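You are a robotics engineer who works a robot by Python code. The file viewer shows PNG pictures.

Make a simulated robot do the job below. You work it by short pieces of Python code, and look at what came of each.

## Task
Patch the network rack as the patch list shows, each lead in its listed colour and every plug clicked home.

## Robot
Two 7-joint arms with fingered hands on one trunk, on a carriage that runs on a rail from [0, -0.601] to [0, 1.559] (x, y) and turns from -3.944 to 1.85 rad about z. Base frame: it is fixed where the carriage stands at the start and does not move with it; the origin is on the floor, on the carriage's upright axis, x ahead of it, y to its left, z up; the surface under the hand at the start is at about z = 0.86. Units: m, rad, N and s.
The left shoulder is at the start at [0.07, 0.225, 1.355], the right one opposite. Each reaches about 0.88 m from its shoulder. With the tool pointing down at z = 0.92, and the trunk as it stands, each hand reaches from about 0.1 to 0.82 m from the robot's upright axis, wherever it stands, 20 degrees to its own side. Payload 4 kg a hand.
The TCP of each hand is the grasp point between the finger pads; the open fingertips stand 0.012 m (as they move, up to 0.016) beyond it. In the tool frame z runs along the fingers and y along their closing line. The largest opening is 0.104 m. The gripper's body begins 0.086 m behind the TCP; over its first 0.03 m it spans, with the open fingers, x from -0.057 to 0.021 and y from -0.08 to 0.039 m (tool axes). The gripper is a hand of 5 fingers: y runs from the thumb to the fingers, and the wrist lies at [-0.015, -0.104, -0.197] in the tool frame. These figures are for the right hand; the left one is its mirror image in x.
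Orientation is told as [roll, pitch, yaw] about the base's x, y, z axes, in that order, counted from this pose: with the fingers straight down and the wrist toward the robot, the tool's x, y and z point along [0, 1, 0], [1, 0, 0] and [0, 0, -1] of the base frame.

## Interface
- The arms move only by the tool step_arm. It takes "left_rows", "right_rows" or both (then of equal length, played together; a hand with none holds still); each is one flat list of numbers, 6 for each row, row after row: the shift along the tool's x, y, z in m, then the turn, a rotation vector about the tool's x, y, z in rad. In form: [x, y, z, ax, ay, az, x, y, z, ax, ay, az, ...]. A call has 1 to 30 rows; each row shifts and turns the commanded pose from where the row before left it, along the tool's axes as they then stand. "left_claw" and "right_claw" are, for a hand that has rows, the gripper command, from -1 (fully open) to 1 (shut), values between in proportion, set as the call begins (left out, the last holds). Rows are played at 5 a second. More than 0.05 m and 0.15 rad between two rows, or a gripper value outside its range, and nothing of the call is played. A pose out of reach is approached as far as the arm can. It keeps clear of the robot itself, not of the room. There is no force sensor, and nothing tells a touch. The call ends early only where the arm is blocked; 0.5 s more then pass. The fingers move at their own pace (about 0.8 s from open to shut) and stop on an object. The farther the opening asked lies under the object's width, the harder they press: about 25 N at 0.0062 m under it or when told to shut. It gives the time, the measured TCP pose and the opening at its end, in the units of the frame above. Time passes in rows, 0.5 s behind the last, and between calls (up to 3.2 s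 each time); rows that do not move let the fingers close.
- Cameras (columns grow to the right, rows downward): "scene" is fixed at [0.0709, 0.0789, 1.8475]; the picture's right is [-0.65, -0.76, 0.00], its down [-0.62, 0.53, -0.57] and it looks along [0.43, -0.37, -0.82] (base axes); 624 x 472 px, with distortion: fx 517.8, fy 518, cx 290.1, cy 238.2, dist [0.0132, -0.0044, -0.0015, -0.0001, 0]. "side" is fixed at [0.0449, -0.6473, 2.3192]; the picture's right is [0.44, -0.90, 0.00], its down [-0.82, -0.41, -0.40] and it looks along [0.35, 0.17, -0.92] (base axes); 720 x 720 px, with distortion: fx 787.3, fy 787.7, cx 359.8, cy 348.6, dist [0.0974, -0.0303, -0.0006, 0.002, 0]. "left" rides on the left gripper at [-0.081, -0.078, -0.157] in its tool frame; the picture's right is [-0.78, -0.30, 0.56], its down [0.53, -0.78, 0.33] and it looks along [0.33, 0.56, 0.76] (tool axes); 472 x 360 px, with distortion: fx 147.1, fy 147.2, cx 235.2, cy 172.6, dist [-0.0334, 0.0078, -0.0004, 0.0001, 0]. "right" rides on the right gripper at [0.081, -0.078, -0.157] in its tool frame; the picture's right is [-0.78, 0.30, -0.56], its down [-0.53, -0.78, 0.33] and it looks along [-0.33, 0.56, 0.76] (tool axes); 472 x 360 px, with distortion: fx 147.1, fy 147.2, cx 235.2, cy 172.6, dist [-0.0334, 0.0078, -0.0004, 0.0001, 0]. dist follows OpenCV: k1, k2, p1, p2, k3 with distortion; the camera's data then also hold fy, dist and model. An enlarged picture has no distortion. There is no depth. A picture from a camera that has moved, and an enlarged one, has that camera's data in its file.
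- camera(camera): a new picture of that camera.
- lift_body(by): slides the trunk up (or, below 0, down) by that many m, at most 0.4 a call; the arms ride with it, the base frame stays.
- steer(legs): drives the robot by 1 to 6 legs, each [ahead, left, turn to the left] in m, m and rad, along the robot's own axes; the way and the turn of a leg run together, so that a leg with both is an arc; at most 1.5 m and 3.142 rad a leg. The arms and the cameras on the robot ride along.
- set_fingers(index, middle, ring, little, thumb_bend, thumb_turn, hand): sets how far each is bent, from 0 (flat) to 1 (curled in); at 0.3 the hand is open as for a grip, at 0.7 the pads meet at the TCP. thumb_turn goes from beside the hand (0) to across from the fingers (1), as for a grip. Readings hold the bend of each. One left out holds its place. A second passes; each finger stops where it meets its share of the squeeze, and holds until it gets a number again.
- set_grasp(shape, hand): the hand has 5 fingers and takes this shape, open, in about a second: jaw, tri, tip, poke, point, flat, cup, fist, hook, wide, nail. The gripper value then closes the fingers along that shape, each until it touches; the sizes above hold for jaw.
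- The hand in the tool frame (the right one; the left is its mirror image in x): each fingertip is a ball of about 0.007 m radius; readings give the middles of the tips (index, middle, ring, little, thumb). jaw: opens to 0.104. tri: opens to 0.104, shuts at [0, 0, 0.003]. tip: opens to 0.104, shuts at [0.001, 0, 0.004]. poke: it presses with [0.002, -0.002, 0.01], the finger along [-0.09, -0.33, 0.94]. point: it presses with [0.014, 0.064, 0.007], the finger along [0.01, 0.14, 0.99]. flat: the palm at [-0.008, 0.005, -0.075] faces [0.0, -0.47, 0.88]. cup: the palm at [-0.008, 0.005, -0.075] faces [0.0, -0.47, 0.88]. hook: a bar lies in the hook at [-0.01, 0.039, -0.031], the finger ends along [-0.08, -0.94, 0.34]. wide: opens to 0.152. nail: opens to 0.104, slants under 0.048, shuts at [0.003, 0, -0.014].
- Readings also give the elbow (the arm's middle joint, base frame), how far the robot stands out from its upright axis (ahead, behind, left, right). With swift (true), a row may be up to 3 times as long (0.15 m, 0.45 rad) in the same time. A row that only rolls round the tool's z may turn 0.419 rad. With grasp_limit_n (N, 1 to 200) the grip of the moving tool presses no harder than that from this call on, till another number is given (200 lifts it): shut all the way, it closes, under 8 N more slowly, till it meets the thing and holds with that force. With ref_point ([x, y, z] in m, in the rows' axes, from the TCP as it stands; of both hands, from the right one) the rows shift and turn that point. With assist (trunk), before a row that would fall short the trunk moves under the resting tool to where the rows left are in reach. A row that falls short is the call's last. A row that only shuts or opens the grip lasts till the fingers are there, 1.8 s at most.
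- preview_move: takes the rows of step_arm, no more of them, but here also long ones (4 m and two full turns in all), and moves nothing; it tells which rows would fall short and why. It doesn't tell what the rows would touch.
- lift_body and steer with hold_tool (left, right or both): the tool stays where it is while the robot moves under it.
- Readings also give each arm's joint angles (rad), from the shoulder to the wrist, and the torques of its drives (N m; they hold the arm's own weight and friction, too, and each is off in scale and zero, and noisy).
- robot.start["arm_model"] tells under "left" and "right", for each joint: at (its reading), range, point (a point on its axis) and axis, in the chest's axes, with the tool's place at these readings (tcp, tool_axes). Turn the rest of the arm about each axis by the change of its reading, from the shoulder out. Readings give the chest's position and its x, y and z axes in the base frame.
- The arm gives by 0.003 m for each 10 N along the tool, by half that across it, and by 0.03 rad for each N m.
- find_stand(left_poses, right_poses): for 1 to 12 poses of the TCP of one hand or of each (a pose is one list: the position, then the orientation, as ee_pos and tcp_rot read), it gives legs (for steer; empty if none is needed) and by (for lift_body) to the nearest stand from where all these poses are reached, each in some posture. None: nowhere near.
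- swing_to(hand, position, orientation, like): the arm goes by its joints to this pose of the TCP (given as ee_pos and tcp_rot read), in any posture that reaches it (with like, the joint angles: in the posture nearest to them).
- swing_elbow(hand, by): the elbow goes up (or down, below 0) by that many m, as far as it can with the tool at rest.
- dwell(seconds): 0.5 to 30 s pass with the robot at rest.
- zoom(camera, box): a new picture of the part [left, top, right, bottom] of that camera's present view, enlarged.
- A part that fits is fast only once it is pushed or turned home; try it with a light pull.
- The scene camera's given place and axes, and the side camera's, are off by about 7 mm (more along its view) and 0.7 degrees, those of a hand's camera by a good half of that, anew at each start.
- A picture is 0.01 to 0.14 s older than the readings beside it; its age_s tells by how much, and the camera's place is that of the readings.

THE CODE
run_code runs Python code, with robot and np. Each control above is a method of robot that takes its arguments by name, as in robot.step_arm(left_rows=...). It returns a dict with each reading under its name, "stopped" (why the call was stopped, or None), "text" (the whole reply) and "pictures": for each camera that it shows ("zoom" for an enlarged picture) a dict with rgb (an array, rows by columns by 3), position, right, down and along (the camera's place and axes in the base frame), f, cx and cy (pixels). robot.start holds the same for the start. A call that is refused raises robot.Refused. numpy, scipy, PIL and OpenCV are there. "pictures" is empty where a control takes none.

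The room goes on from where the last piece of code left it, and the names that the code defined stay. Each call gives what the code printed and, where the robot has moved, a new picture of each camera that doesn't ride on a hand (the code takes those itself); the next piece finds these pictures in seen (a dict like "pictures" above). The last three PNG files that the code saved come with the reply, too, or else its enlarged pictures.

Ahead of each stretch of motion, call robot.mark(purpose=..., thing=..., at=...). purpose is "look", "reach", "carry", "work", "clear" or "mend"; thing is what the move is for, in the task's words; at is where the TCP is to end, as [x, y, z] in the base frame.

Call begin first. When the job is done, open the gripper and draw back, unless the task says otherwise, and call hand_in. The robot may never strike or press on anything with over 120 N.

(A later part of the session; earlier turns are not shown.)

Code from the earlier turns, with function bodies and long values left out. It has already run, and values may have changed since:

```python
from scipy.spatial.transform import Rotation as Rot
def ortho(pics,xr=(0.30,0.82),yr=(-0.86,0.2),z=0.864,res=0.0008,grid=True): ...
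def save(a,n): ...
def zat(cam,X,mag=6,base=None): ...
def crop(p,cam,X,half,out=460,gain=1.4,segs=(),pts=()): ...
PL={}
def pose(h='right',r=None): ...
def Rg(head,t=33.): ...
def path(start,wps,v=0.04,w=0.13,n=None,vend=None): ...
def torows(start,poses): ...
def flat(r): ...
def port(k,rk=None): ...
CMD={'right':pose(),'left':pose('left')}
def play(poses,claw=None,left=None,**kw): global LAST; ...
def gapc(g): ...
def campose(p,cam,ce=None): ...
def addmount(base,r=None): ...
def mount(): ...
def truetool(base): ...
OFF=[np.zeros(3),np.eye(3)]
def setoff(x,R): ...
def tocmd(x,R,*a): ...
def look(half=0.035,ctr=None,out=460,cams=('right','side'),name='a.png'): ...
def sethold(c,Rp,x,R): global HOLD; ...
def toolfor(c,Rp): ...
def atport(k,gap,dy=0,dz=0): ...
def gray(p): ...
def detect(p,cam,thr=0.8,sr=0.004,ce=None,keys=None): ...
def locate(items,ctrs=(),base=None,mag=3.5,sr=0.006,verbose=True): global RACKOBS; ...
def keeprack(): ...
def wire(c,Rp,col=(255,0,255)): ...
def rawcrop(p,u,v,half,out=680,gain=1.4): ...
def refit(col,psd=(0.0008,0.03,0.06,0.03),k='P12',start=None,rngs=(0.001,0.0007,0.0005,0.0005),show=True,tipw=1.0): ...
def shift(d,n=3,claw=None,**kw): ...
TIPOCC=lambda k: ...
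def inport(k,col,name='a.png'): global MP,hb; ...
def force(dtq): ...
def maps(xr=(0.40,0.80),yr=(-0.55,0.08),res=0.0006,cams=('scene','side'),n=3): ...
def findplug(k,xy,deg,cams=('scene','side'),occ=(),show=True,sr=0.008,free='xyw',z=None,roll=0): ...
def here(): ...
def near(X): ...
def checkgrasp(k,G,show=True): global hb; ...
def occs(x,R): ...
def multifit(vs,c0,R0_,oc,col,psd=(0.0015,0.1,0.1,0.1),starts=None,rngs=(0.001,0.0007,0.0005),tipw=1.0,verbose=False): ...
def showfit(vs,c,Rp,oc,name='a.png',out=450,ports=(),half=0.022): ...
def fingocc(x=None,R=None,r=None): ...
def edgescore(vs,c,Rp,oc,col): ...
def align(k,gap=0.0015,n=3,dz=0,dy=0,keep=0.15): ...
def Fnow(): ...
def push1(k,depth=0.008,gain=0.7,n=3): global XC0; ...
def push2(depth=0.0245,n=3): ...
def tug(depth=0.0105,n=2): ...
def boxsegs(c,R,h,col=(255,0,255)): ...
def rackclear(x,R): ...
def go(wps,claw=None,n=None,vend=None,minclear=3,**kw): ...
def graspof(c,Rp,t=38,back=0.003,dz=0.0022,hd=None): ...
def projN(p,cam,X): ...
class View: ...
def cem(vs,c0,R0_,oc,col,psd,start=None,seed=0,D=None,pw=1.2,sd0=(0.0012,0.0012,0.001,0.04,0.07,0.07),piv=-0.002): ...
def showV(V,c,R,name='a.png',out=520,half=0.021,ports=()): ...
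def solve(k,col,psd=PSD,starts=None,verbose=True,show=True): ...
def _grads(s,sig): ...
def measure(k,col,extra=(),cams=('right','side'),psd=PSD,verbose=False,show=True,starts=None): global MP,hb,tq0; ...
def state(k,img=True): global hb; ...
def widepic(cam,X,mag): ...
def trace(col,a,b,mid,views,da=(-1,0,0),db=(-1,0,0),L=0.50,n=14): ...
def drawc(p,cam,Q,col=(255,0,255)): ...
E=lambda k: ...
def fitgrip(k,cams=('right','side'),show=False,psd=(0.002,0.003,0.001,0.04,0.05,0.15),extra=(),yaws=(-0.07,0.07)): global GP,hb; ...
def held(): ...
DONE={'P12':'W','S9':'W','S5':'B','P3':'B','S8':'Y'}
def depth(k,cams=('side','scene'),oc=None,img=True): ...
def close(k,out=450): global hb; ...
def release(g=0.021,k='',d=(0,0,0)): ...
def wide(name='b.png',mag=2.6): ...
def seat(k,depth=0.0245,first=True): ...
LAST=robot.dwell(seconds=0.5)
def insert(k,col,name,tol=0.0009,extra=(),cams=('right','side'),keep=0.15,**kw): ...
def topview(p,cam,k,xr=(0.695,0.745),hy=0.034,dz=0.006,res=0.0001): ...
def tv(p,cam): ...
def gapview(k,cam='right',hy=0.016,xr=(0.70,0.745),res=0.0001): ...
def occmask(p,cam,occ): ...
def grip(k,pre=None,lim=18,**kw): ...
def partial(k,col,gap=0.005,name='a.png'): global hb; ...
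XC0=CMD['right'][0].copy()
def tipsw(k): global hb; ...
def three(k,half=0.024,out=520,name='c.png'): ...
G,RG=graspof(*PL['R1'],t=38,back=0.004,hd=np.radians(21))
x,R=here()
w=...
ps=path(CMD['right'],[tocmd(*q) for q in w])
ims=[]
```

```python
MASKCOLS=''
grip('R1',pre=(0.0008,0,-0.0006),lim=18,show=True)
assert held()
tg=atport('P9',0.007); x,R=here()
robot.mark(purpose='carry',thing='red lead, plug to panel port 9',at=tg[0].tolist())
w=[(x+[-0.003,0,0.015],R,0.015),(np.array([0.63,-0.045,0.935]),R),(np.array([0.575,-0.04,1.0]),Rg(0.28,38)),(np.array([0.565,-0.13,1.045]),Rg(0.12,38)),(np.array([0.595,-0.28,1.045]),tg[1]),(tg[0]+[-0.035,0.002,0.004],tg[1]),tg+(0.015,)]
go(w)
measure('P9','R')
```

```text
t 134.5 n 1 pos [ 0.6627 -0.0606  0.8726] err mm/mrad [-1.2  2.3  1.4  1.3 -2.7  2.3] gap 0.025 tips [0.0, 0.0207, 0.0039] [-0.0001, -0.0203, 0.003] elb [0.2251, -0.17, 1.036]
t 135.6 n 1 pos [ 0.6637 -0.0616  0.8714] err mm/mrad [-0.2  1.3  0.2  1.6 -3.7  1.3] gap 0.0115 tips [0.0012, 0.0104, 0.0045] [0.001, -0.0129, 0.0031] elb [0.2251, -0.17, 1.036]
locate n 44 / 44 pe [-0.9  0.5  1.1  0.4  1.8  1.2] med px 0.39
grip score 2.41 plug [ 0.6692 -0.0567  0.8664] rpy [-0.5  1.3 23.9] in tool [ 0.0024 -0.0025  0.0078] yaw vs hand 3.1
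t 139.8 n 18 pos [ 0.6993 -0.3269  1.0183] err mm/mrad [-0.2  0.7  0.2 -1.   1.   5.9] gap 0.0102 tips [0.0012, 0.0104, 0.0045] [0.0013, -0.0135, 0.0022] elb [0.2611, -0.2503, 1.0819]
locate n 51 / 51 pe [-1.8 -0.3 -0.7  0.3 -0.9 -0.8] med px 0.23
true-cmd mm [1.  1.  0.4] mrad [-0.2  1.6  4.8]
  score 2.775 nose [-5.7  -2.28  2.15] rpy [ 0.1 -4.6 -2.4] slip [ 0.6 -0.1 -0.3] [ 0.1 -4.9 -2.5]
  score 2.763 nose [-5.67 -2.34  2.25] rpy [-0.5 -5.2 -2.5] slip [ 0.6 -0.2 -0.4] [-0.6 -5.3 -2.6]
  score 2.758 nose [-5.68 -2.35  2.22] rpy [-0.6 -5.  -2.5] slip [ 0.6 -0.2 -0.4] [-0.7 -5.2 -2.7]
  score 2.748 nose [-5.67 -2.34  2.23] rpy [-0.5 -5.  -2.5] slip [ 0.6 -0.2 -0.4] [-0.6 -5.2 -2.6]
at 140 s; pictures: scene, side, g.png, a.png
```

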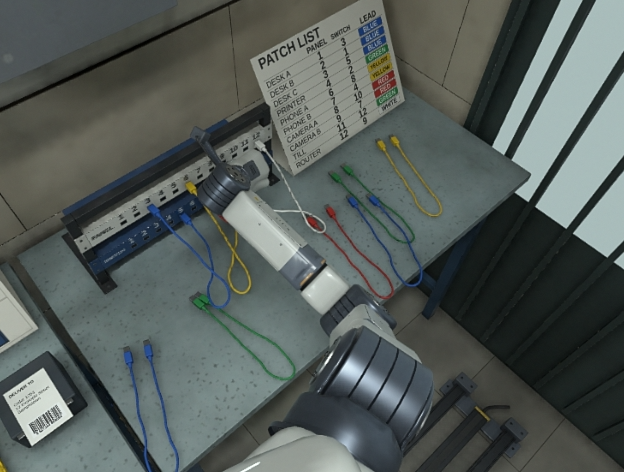

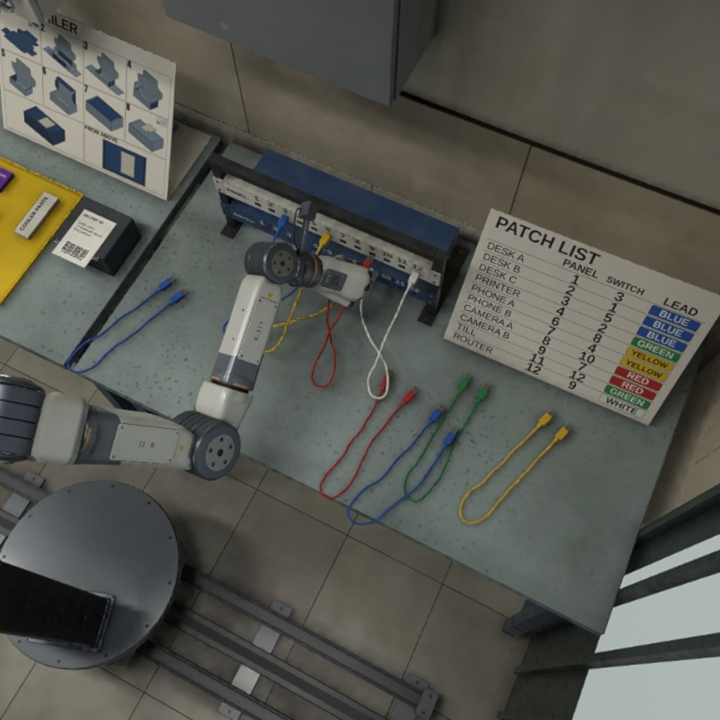

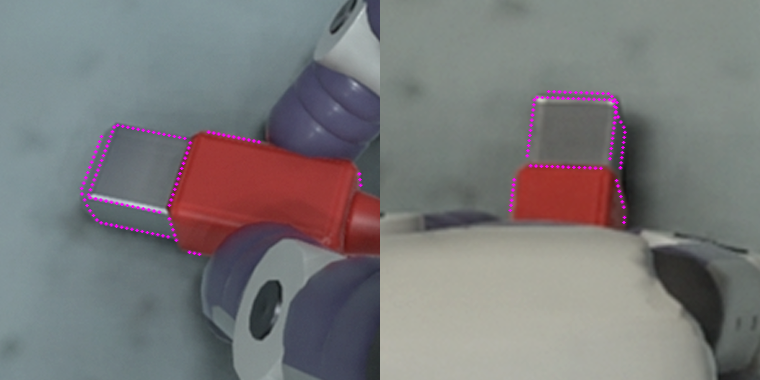

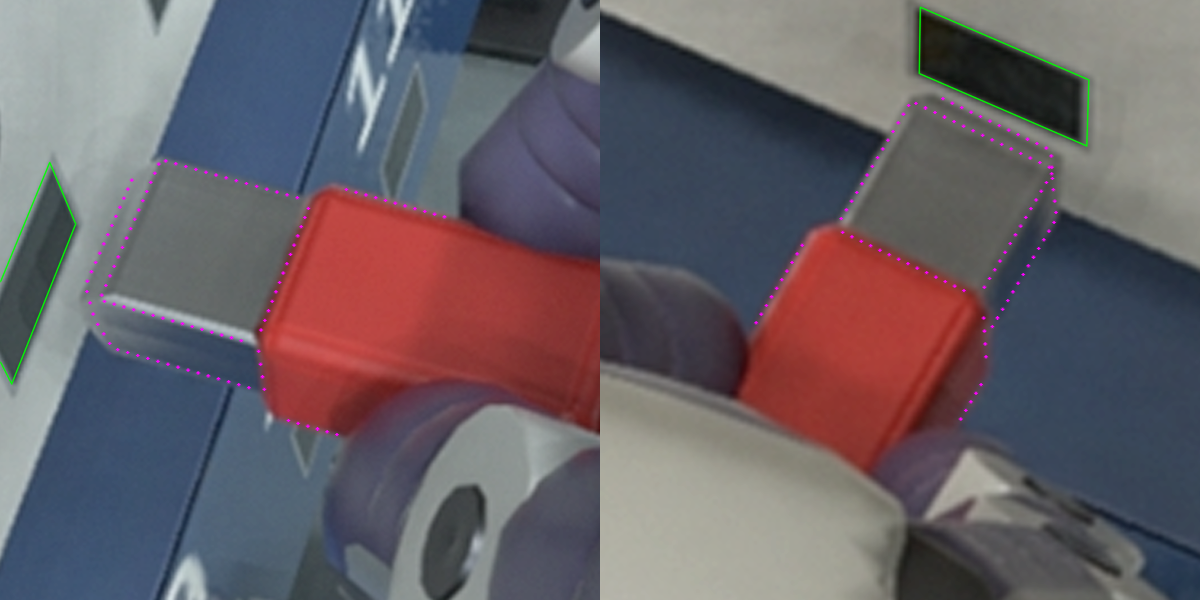

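```python
def push2(depth=0.0245,n=3,dy=0.0008,dz=-0.0014):
    x,R=CMD['right']; shift(XC0+[depth,dy,dz]-x,n); print('F',Fnow())
def seat(k,depth=0.0245,first=True,need=15.6,**kw):
    sethold(MP['c'],MP['Rp'],MP['x'],MP['R'])
    if first: push1(k)
    d,ims=state(k); F=Fnow(); print('entered',np.round(d,1)); tipsw(k)
    if d[0]<5.0 or F[0]>7.5: save(np.hstack(ims),'s.png'); raise RuntimeError('not entered')
    push2(depth,**kw); d,im1=state(k); print('pressed',np.round(d,1)); tipsw(k)
    if d[0]<need: three(k,name='s.png'); raise RuntimeError('maybe not home')
    tug(0.0104); d,im2=state(k); print('pulled',np.round(d,1))
    save(np.hstack(im1+im2),'s.png')
insert('P9','R','red')
```

```text
t 141.2 n 3 pos [ 0.7047 -0.3236  1.0172] err mm/mrad [ 0.7  2.9 -1.   1.1 -2.  -0.3] gap 0.0103 tips [0.0012, 0.0104, 0.0045] [0.0013, -0.0135, 0.0022] elb [0.2736, -0.2481, 1.0914]
locate n 52 / 52 pe [-0.2 -0.1  0.7  0.   0.4 -1.1] med px 0.32
true-cmd mm [1.6 1.7 0.2] mrad [ 2.5 -2.1  1.1]
  score 2.676 nose [-0.63  0.71  0.11] rpy [-0.4 -1.5 -0.5] slip [ 0.2 -0.  -0. ] [-0.5 -0.6  0.1]
  score 2.676 nose [-0.63  0.7   0.1 ] rpy [-0.4 -1.5 -0.5] slip [ 0.2 -0.  -0. ] [-0.6 -0.6  0.1]
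t 142.3 n 3 pos [ 0.7111 -0.3236  1.0199] err mm/mrad [-1.5  3.4  1.8  3.1 -2.1 -0.3] gap 0.0108 tips [0.001, 0.0106, 0.0041] [0.0001, -0.0126, 0.002] elb [0.2813, -0.248, 1.09]
F [ 5.2  1.3 -0.2]
entered [5.8 0.4 1. ]
index-port [-23.7 -12.3   2.7] thumb-port [-25.1  10.9   4.1] mid [-24.4  -0.7   3.4] F [ 5.2  1.3 -0.2]
t 143.5 n 3 pos [ 0.7225 -0.3255  1.0201] err mm/mrad [-6.6  0.7  3.4  3.2  2.9 -0.2] gap 0.0105 tips [0.001, 0.0106, 0.0041] [-0.0025, -0.012, 0.0022] elb [0.2911, -0.2437, 1.0933]
F [19.9  2.2 -3.2]
pressed [17.   0.1  1.2]
index-port [-12.8 -12.6   3.1] thumb-port [-16.3  10.1   2.8] mid [-14.5  -1.2   2.9] F [19.9  2.2 -3.2]
t 144.6 n 2 pos [ 0.7172 -0.3247  1.0182] err mm/mrad [ 2.2  2.3  0.1  1.1 -2.   5.7] gap 0.01 tips [0.0052, 0.0107, 0.0037] [0.004, -0.0116, 0.0023] elb [0.2838, -0.2449, 1.0881]
F [-4.2  0.9  2.2]
pulled [11.   1.6 -0.5]
at 145 s; pictures: scene, side, s.png
```

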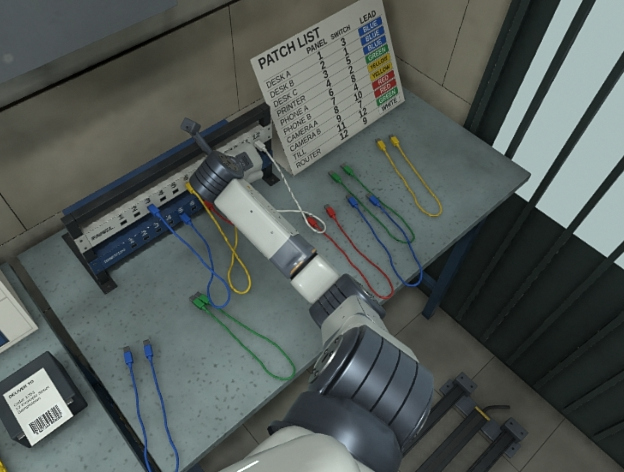

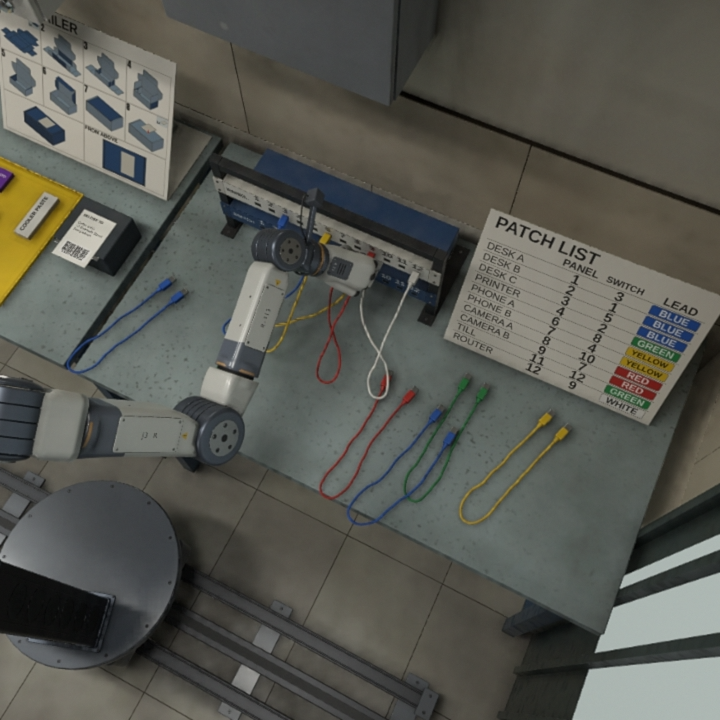

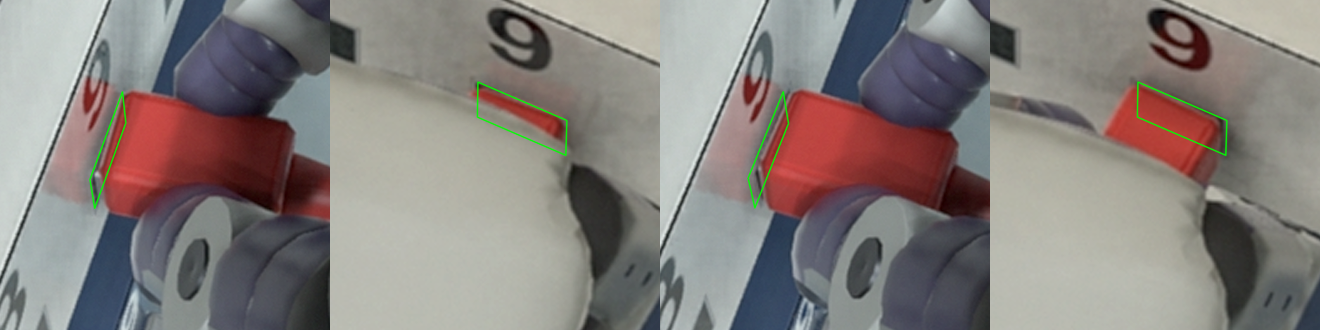

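```python
a=findplug('R3',(0.57,-0.438),0,show=False); b=findplug('R4',(0.563,-0.489),-18,show=False)
save(np.vstack([a,b]),'p.png')
maps((0.33,0.72),(-0.68,-0.26),res=0.0005)
```

```text
R3 score 0.84 [ 0.5699 -0.4386  0.8658] rpy [0.  0.  3.6] [71, 66] 0.082
R4 score 0.90 [ 0.5606 -0.4927  0.8658] rpy [  0.    0.  -14.4] [81, 82] 0.092
at 146 s; pictures: p.png, m_scene.png, m_side.png
```

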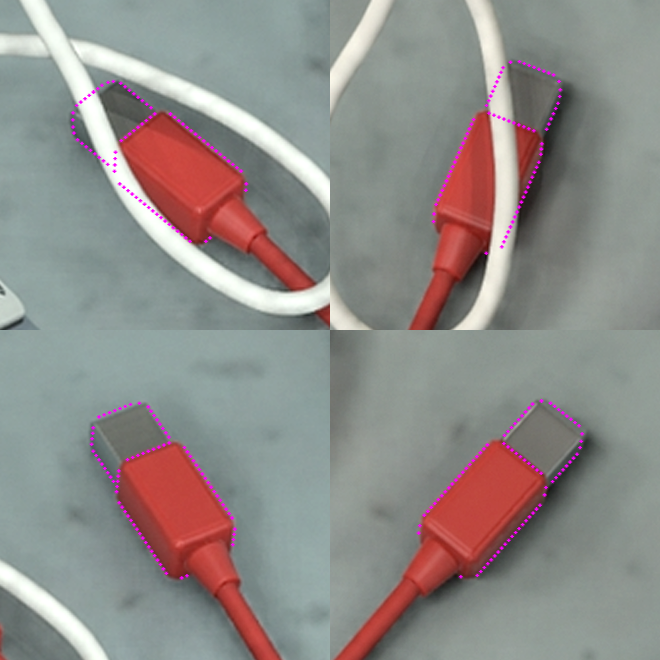

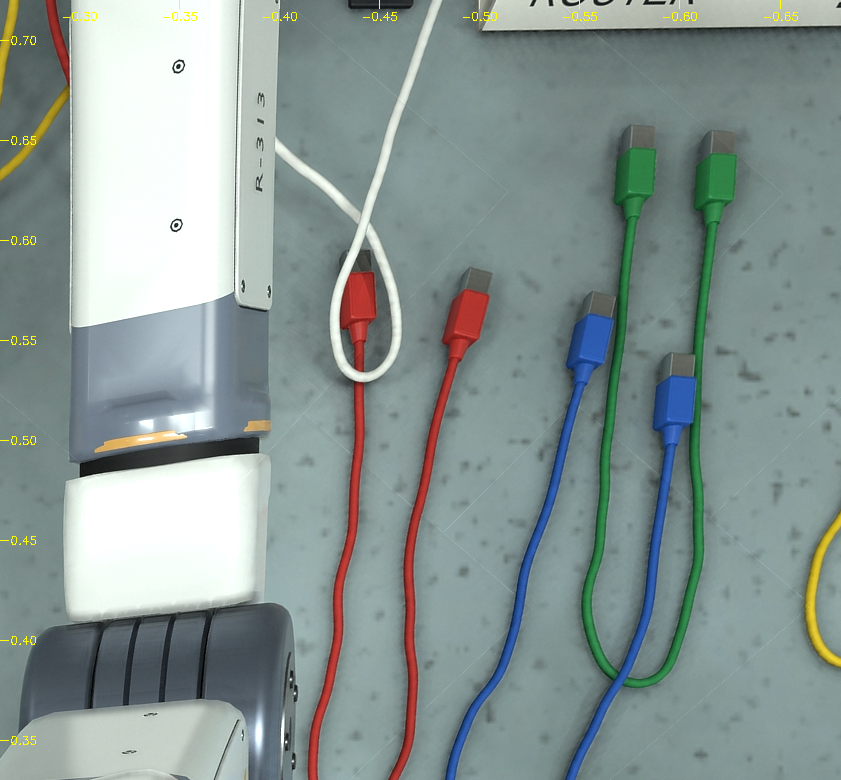

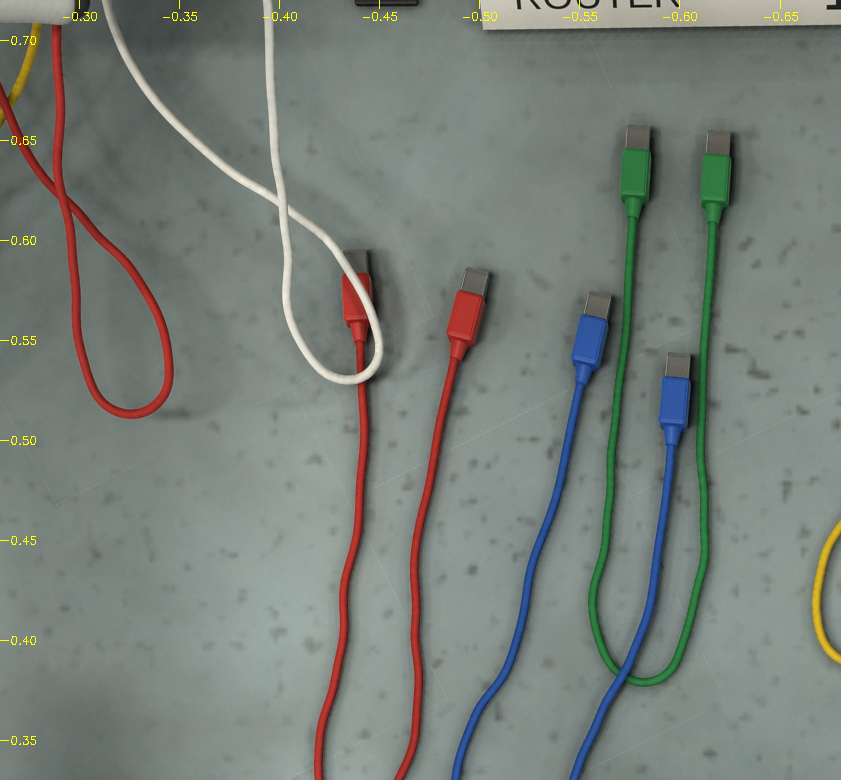

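```python
def freeoff():
    OFF[0]=np.array([0.0008,0.0015,0]); OFF[1]=Rot.from_rotvec([0.001,-0.002,0.004]).as_matrix()
G,RG=graspof(*PL['R3'],t=38,back=0.004,hd=np.radians(2))
release(0.023,'in panel port 9',(0.002,0,0))
freeoff(); x,R=here()
robot.mark(purpose='reach',thing='second red lead, first plug',at=G.tolist())
u=np.array([np.cos(np.radians(2)),np.sin(np.radians(2)),0])
w=[(x+[-0.016,0,0.018],R,0.02),(x+[-0.07,-0.03,0.03],RG),(np.array([0.53,-0.425,0.99]),RG),(G-u*0.07+[0,0,0.035],RG),(G-u*0.058+[0,0,0.003],RG,0.02),(G-u*0.04+[0,0,0.001],RG,0.012),(G+[0,0,0.0008],RG,0.012)]
go(w)
checkgrasp('R3',G); wide()
```

```text
t 146.6 n 1 pos [ 0.7178 -0.3253  1.0194] err mm/mrad [ 0.8  1.7  1.3  1.1 -0.   5.7] gap 0.0152 tips [0.0004, 0.0133, 0.0047] [0.0025, -0.0154, 0.0029] elb [0.2833, -0.2509, 1.0916]
t 150.8 n 18 pos [ 0.565  -0.4389  0.8733] err mm/mrad [ 2.7  2.   1.7 -3.2  3.1  0.9] gap 0.0233 tips [-0.0004, 0.019, 0.0045] [0.0007, -0.0203, 0.0031] elb [0.1211, -0.2612, 1.0574]
locate n 9 / 9 pe [ 0.  -0.3  0.1  1.2  0.7 -0.8] med px 0.99
true-cmd mm [2.4 1.  0.7] mrad [-2.4  3.7  2.4]
true-target mm [ 1.6 -0.5  1.5]
at 151 s; pictures: scene, side, a.png, b.png
```

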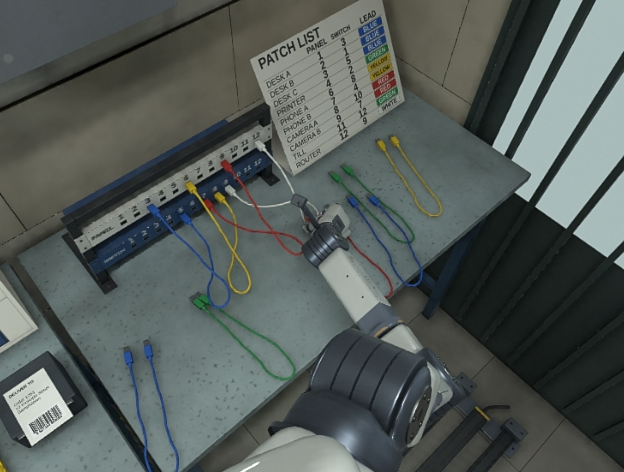

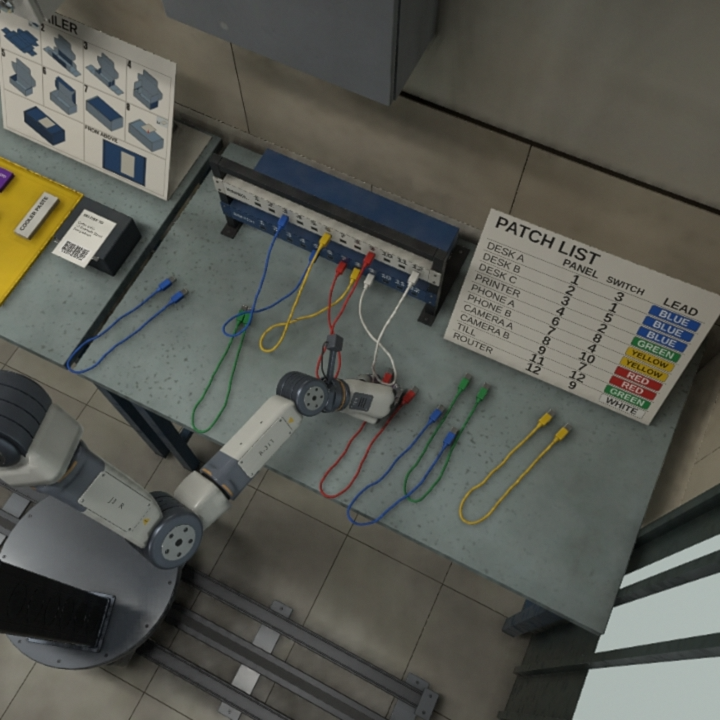

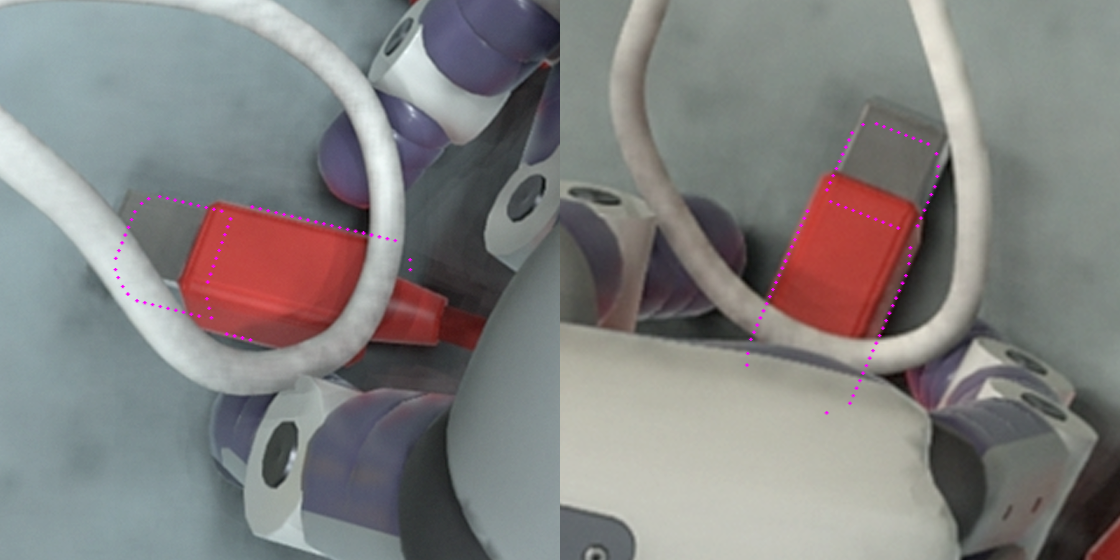

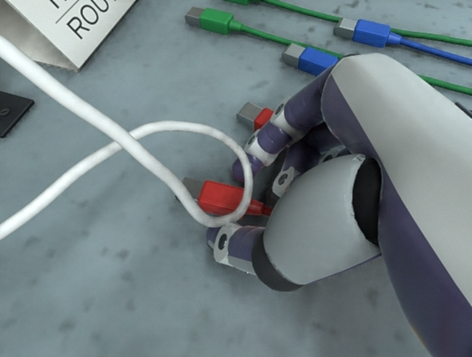

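```python
c,Rp=PL['R3']; PL['R3']=(c+[0.0037,0.0002,0],Rp)
MASKCOLS='W'
grip('R3',pre=(0.0028,0.0003,-0.001),lim=18,show=True)
assert held()
```

```text
t 151.4 n 1 pos [ 0.5663 -0.4392  0.8731] err mm/mrad [ 1.2  1.4  2.5 -3.1  2.1  0.9] gap 0.0228 tips [-0.0004, 0.019, 0.0045] [-0.0009, -0.0194, 0.0029] elb [0.1226, -0.2583, 1.056]
t 152.2 n 1 pos [ 0.566  -0.4388  0.8723] err mm/mrad [ 0.9  1.8  1.7 -3.1  2.1  0.9] gap 0.007 tips [-0.0001, 0.0129, 0.0041] [0.0, -0.0163, 0.0036] elb [0.1226, -0.2583, 1.056]
locate n 9 / 9 pe [-0.2 -1.9  0.7  1.4  0.8 -0.3] med px 0.9
grip score 1.32 plug [ 0.5726 -0.4356  0.8667] rpy [0.4 0.2 3.2] in tool [ 0.0009 -0.0035  0.0084] yaw vs hand 1.2
Traceback (most recent call last):
  File "code97", line 4, in <module>
    assert held()
           ~~~~^^
AssertionError
at 153 s; pictures: scene, side, g.png
```

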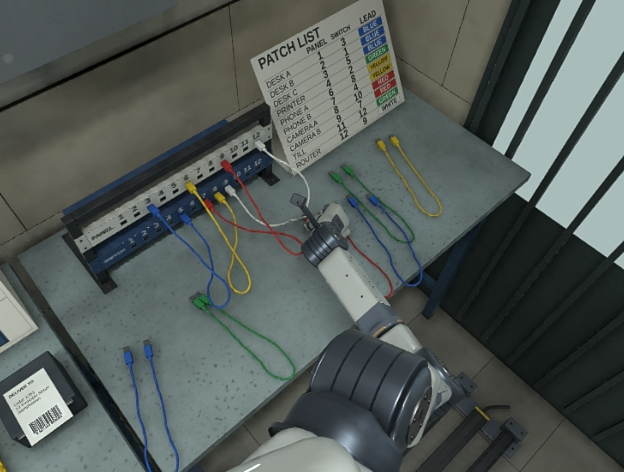

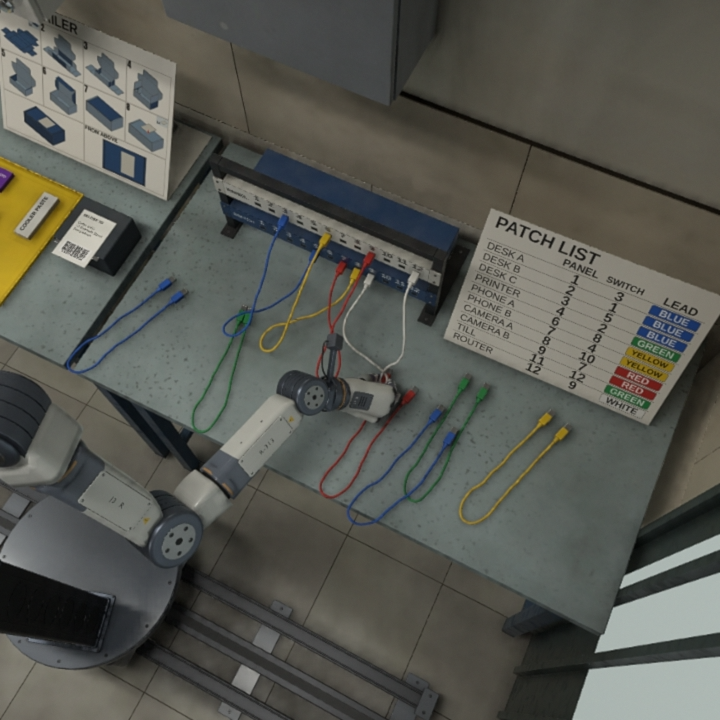

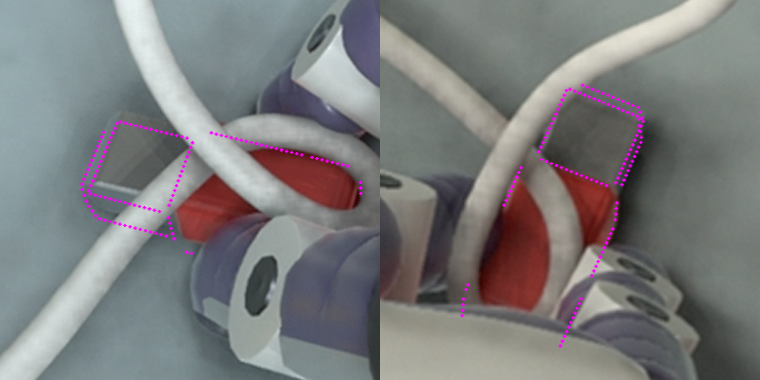

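```python
r=robot.camera(camera='right'); hb=r['pictures']['right']; print(r['text'][:900])
locate([],near(pose()[0]),hb)
X=np.array([0.568,-0.437,0.872]); p=zat('right',X,4,hb); p['_pe']=hb['_pe']; ims=[]
for a,cam in[(p,'right'),(zat('side',X),'side'),(zat('scene',X),'scene')]:
    Rc,t=campose(a,cam); ims.append(crop(a,cam,X,0.04*a['f']/((X-t)@Rc[:,2]),600))
save(np.hstack(ims),'c.png'); wide()
```

```text
taken
locate n 9 / 9 pe [ 0.8 -0.4 -0.2  1.3  0.8 -0.9] med px 0.97
at 153 s; pictures: c.png, b.png
```

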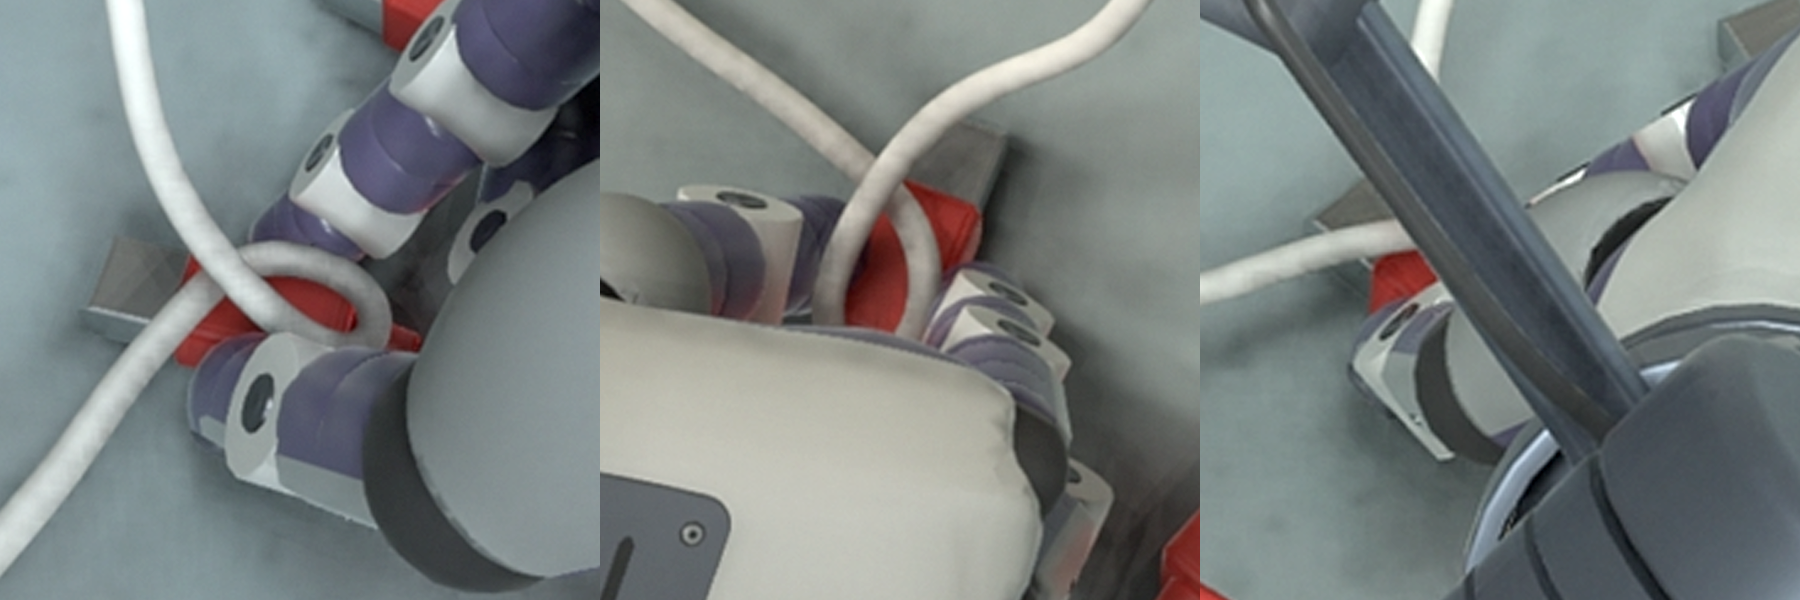

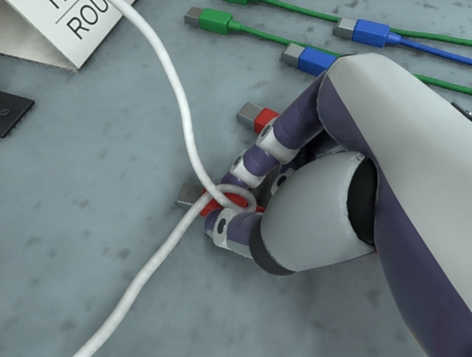

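```python
x,R=here(); robot.mark(purpose='mend',thing='free the white loop from the fingers',at=(x+[-0.047,0,0]).tolist())
play([CMD['right']],claw=gapc(0.026))
go([(x+[-0.047,-0.001,0.001],R,0.016)])
hb=robot.camera(camera='right')['pictures']['right']; locate([],near(pose()[0]),hb)
X=np.array([0.55,-0.437,0.872]); p=zat('right',X,4,hb); p['_pe']=hb['_pe']; ims=[]
for a,cam in[(p,'right'),(zat('side',X),'side'),(zat('scene',X),'scene')]:
    Rc,t=campose(a,cam); ims.append(crop(a,cam,X,0.055*a['f']/((X-t)@Rc[:,2]),600))
save(np.hstack(ims),'c.png')
findplug('R3',(0.573,-0.437),3,cams=('side','right'));
```

```text
t 154.5 n 1 pos [ 0.567  -0.4383  0.8714] err mm/mrad [ 1.9  2.3  0.8 -1.1  2.2  0.9] gap 0.0245 tips [0.0014, 0.014, 0.0023] [0.0016, -0.0108, 0.0002] elb [0.1226, -0.2583, 1.056]
t 155.9 n 4 pos [ 0.5181 -0.4402  0.8714] err mm/mrad [ 0.   1.4 -0.2 -1.1  2.2  0.9] gap 0.0207 tips [0.0025, 0.0052, 0.0002] [0.0012, -0.0062, -0.0016] elb [0.0753, -0.2582, 1.0614]
locate n 6 / 6 pe [ 0.1  0.1 -0.   0.7  0.3 -0.6] med px 0.47
R3 score 0.55 [ 0.5727 -0.4408  0.8658] rpy [0.  0.  0.9] [71, 53] 0.117
at 157 s; pictures: scene, side, c.png, p.png
```

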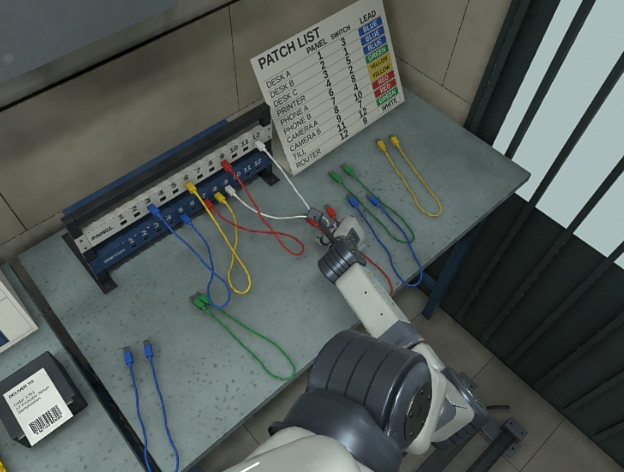

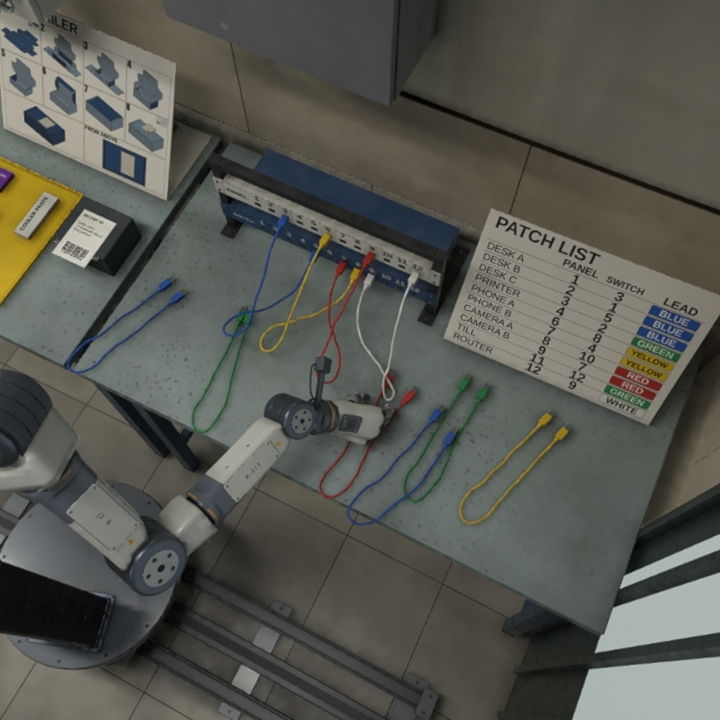

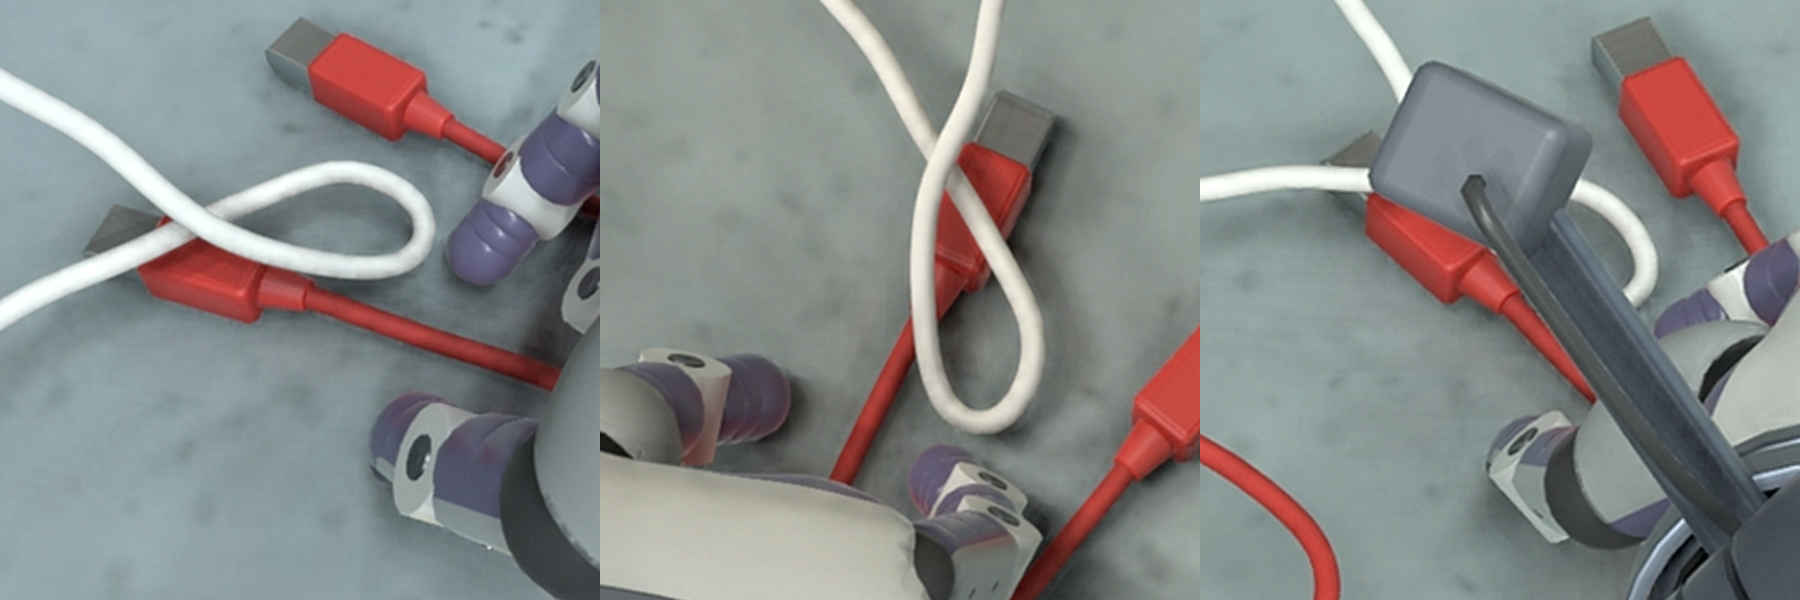

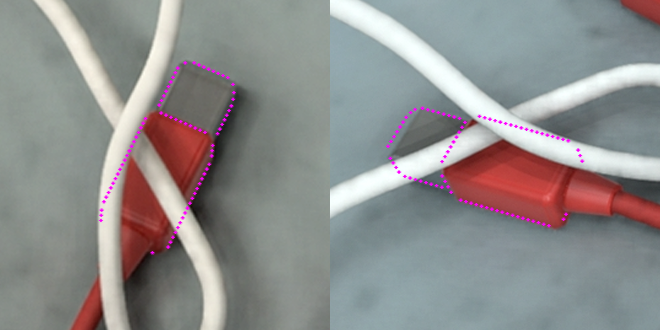

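```python
Xc=np.array([0.62,-0.41,0.9])
vs=[(zat('side',Xc,3.5),'side'),(zat('scene',Xc,3.5),'scene')]
p=zat('right',np.array([0.575,-0.44,0.88]),2.5,hb); p['_pe']=hb['_pe']
a=port('S9')+[-0.037,0,-0.001]; b=port('P12')+[-0.037,0,-0.001]
mid=[(0.63,-0.375,0.905),(0.575,-0.44,0.878),(0.548,-0.472,0.872),(0.532,-0.465,0.873),(0.545,-0.448,0.88),(0.585,-0.432,0.895),(0.63,-0.425,0.95)]
Q=trace('W',a,b,mid,[vs[0],(p,'right'),vs[1]],n=18)
print(np.round(Q[20:72:2],4))
ims=[]
for q,cam in [vs[0],(p,'right'),vs[1]]:
    Rc,t=campose(q,cam); X=np.array([0.57,-0.44,0.88]); ims.append(crop(q,cam,X,0.07*q['f']/((X-t)@Rc[:,2]),520,segs=[(Q[i],Q[i+1],(255,0,255)) for i in range(0,89,2)]))
save(np.hstack(ims),'c.png'); print(PL['R3'][0])
```

```text
[[ 0.6068 -0.3696  0.9025]
 [ 0.6013 -0.3785  0.9006]
 [ 0.5965 -0.3877  0.8988]
 [ 0.5923 -0.3966  0.8969]
 [ 0.5881 -0.4055  0.8948]
 [ 0.5832 -0.4147  0.8929]
 [ 0.5771 -0.4244  0.8913]
 [ 0.5704 -0.4344  0.8894]
 [ 0.5636 -0.4447  0.8869]
 [ 0.557  -0.4544  0.8837]
 [ 0.5503 -0.4617  0.8802]
 [ 0.5432 -0.4644  0.8771]
 [ 0.5365 -0.4618  0.875 ]
 [ 0.5326 -0.4559  0.8748]
 [ 0.5347 -0.4488  0.8774]
 [ 0.5432 -0.4425  0.8829]
 [ 0.555  -0.4377  0.8902]
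 [ 0.5659 -0.4351  0.8982]
 [ 0.5741 -0.4348  0.9061]
 [ 0.5804 -0.4353  0.9137]
 [ 0.586  -0.4352  0.9207]
 [ 0.5916 -0.4339  0.9272]
 [ 0.5974 -0.4318  0.9331]
 [ 0.6034 -0.4299  0.9384]
 [ 0.6092 -0.4283  0.9434]
 [ 0.6145 -0.4271  0.9487]]
[ 0.5727 -0.4408  0.8658]
at 157 s; pictures: c.png
```

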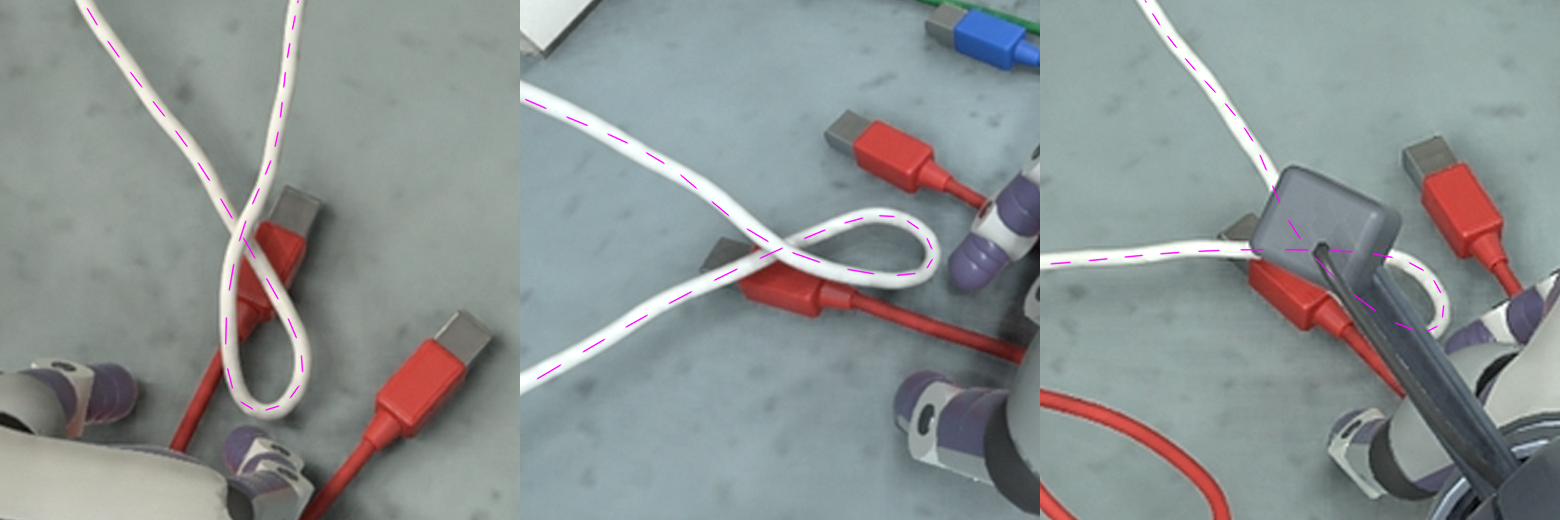

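```python
G,RG=graspof(*PL['R3'],t=38,back=0.004,hd=np.radians(1))
x,R=truetool(hb); setoff(x,R); print(x,G)
robot.mark(purpose='reach',thing='second red lead, first plug',at=G.tolist())
z=G[2]+0.0014
w=[(np.array([0.5215,-0.4335,z]),RG,0.006),(np.array([0.536,-0.4335,z]),RG,0.009),(np.array([0.549,G[1]+0.001,z]),RG,0.009),(G+[0,0,0.0008],RG,0.009)]
go(w,claw=gapc(0.0195))
checkgrasp('R3',G); wide()
```

```text
true-cmd mm [0.4 1.2 0. ] mrad [-1.7  2.2  1.1]
[ 0.5185 -0.4404  0.8717] [ 0.5658 -0.4415  0.8708]
t 159.1 n 7 pos [ 0.5649 -0.4413  0.8741] err mm/mrad [-0.5  1.3  2.5  1.4 -2.5  6.5] gap 0.0175 tips [0.0001, 0.0173, 0.0051] [-0.0001, -0.0183, 0.0027] elb [0.1218, -0.2572, 1.0586]
locate n 9 / 9 pe [-0.6 -0.1  1.   0.9  0.8 -0.8] med px 1.01
true-cmd mm [0.2 1.2 2.3] mrad [-0.3 -1.5  8.2]
true-target mm [-0.2 -0.   3. ]
at 159 s; pictures: scene, side, a.png, b.png
```

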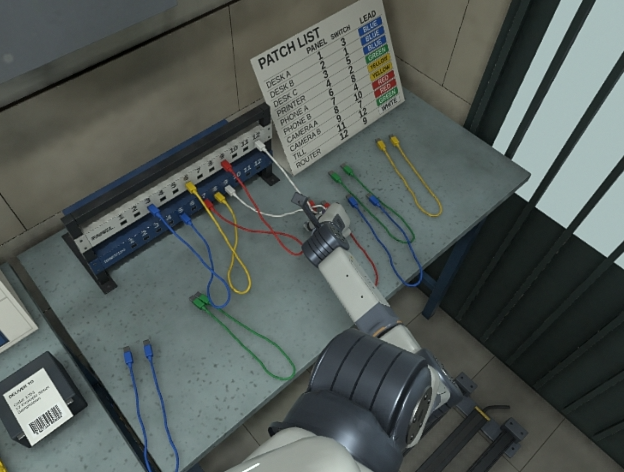

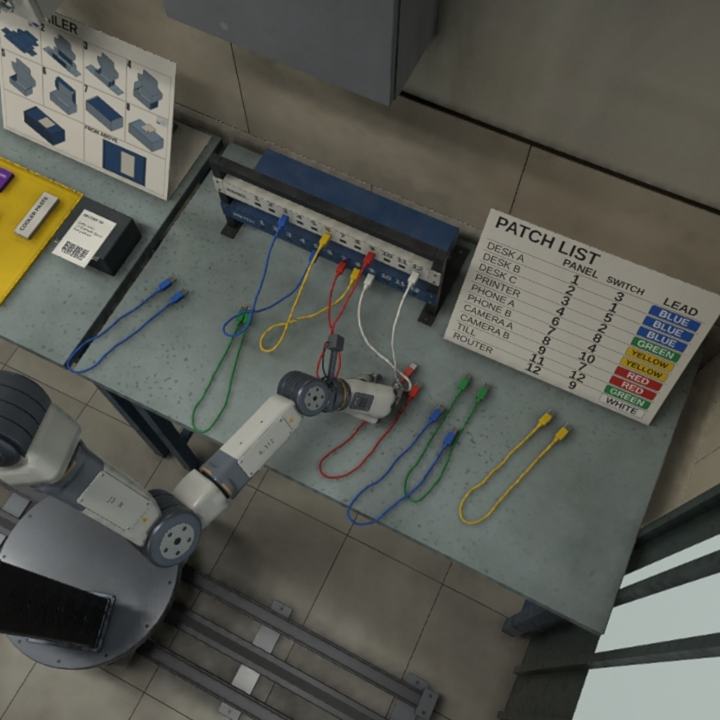

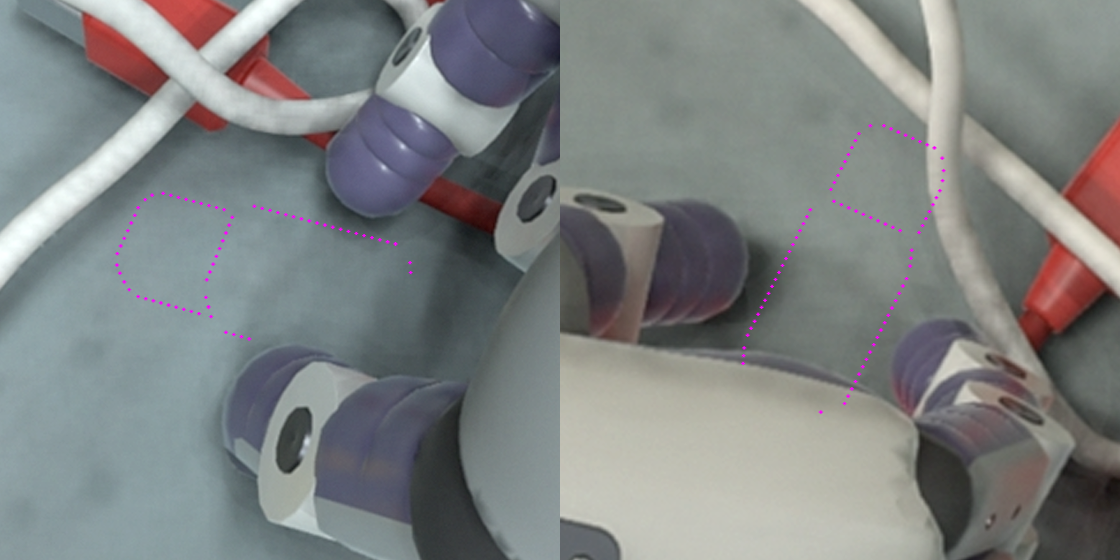

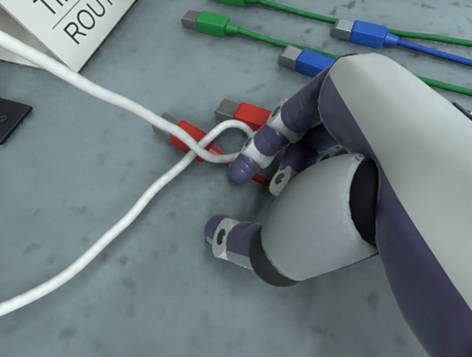

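```python
X=np.array([0.575,-0.48,0.868]); p=zat('right',X,3,hb); p['_pe']=hb['_pe']; ims=[]
for a,cam in[(p,'right'),(zat('side',X),'side'),(zat('scene',X),'scene')]:
    ims.append(ortho([(a,cam)],(0.50,0.65),(-0.56,-0.41),0.868,0.00027))
save(np.hstack(ims),'c.png'); print(LAST['right_fingertips'])
```

```text
[[0.0001, 0.0173, 0.0051], [-0.0093, -0.0039, -0.0477], [-0.0249, -0.0068, -0.0546], [-0.0358, -0.0081, -0.062], [-0.0001, -0.0183, 0.0027]]
at 159 s; pictures: c.png
```

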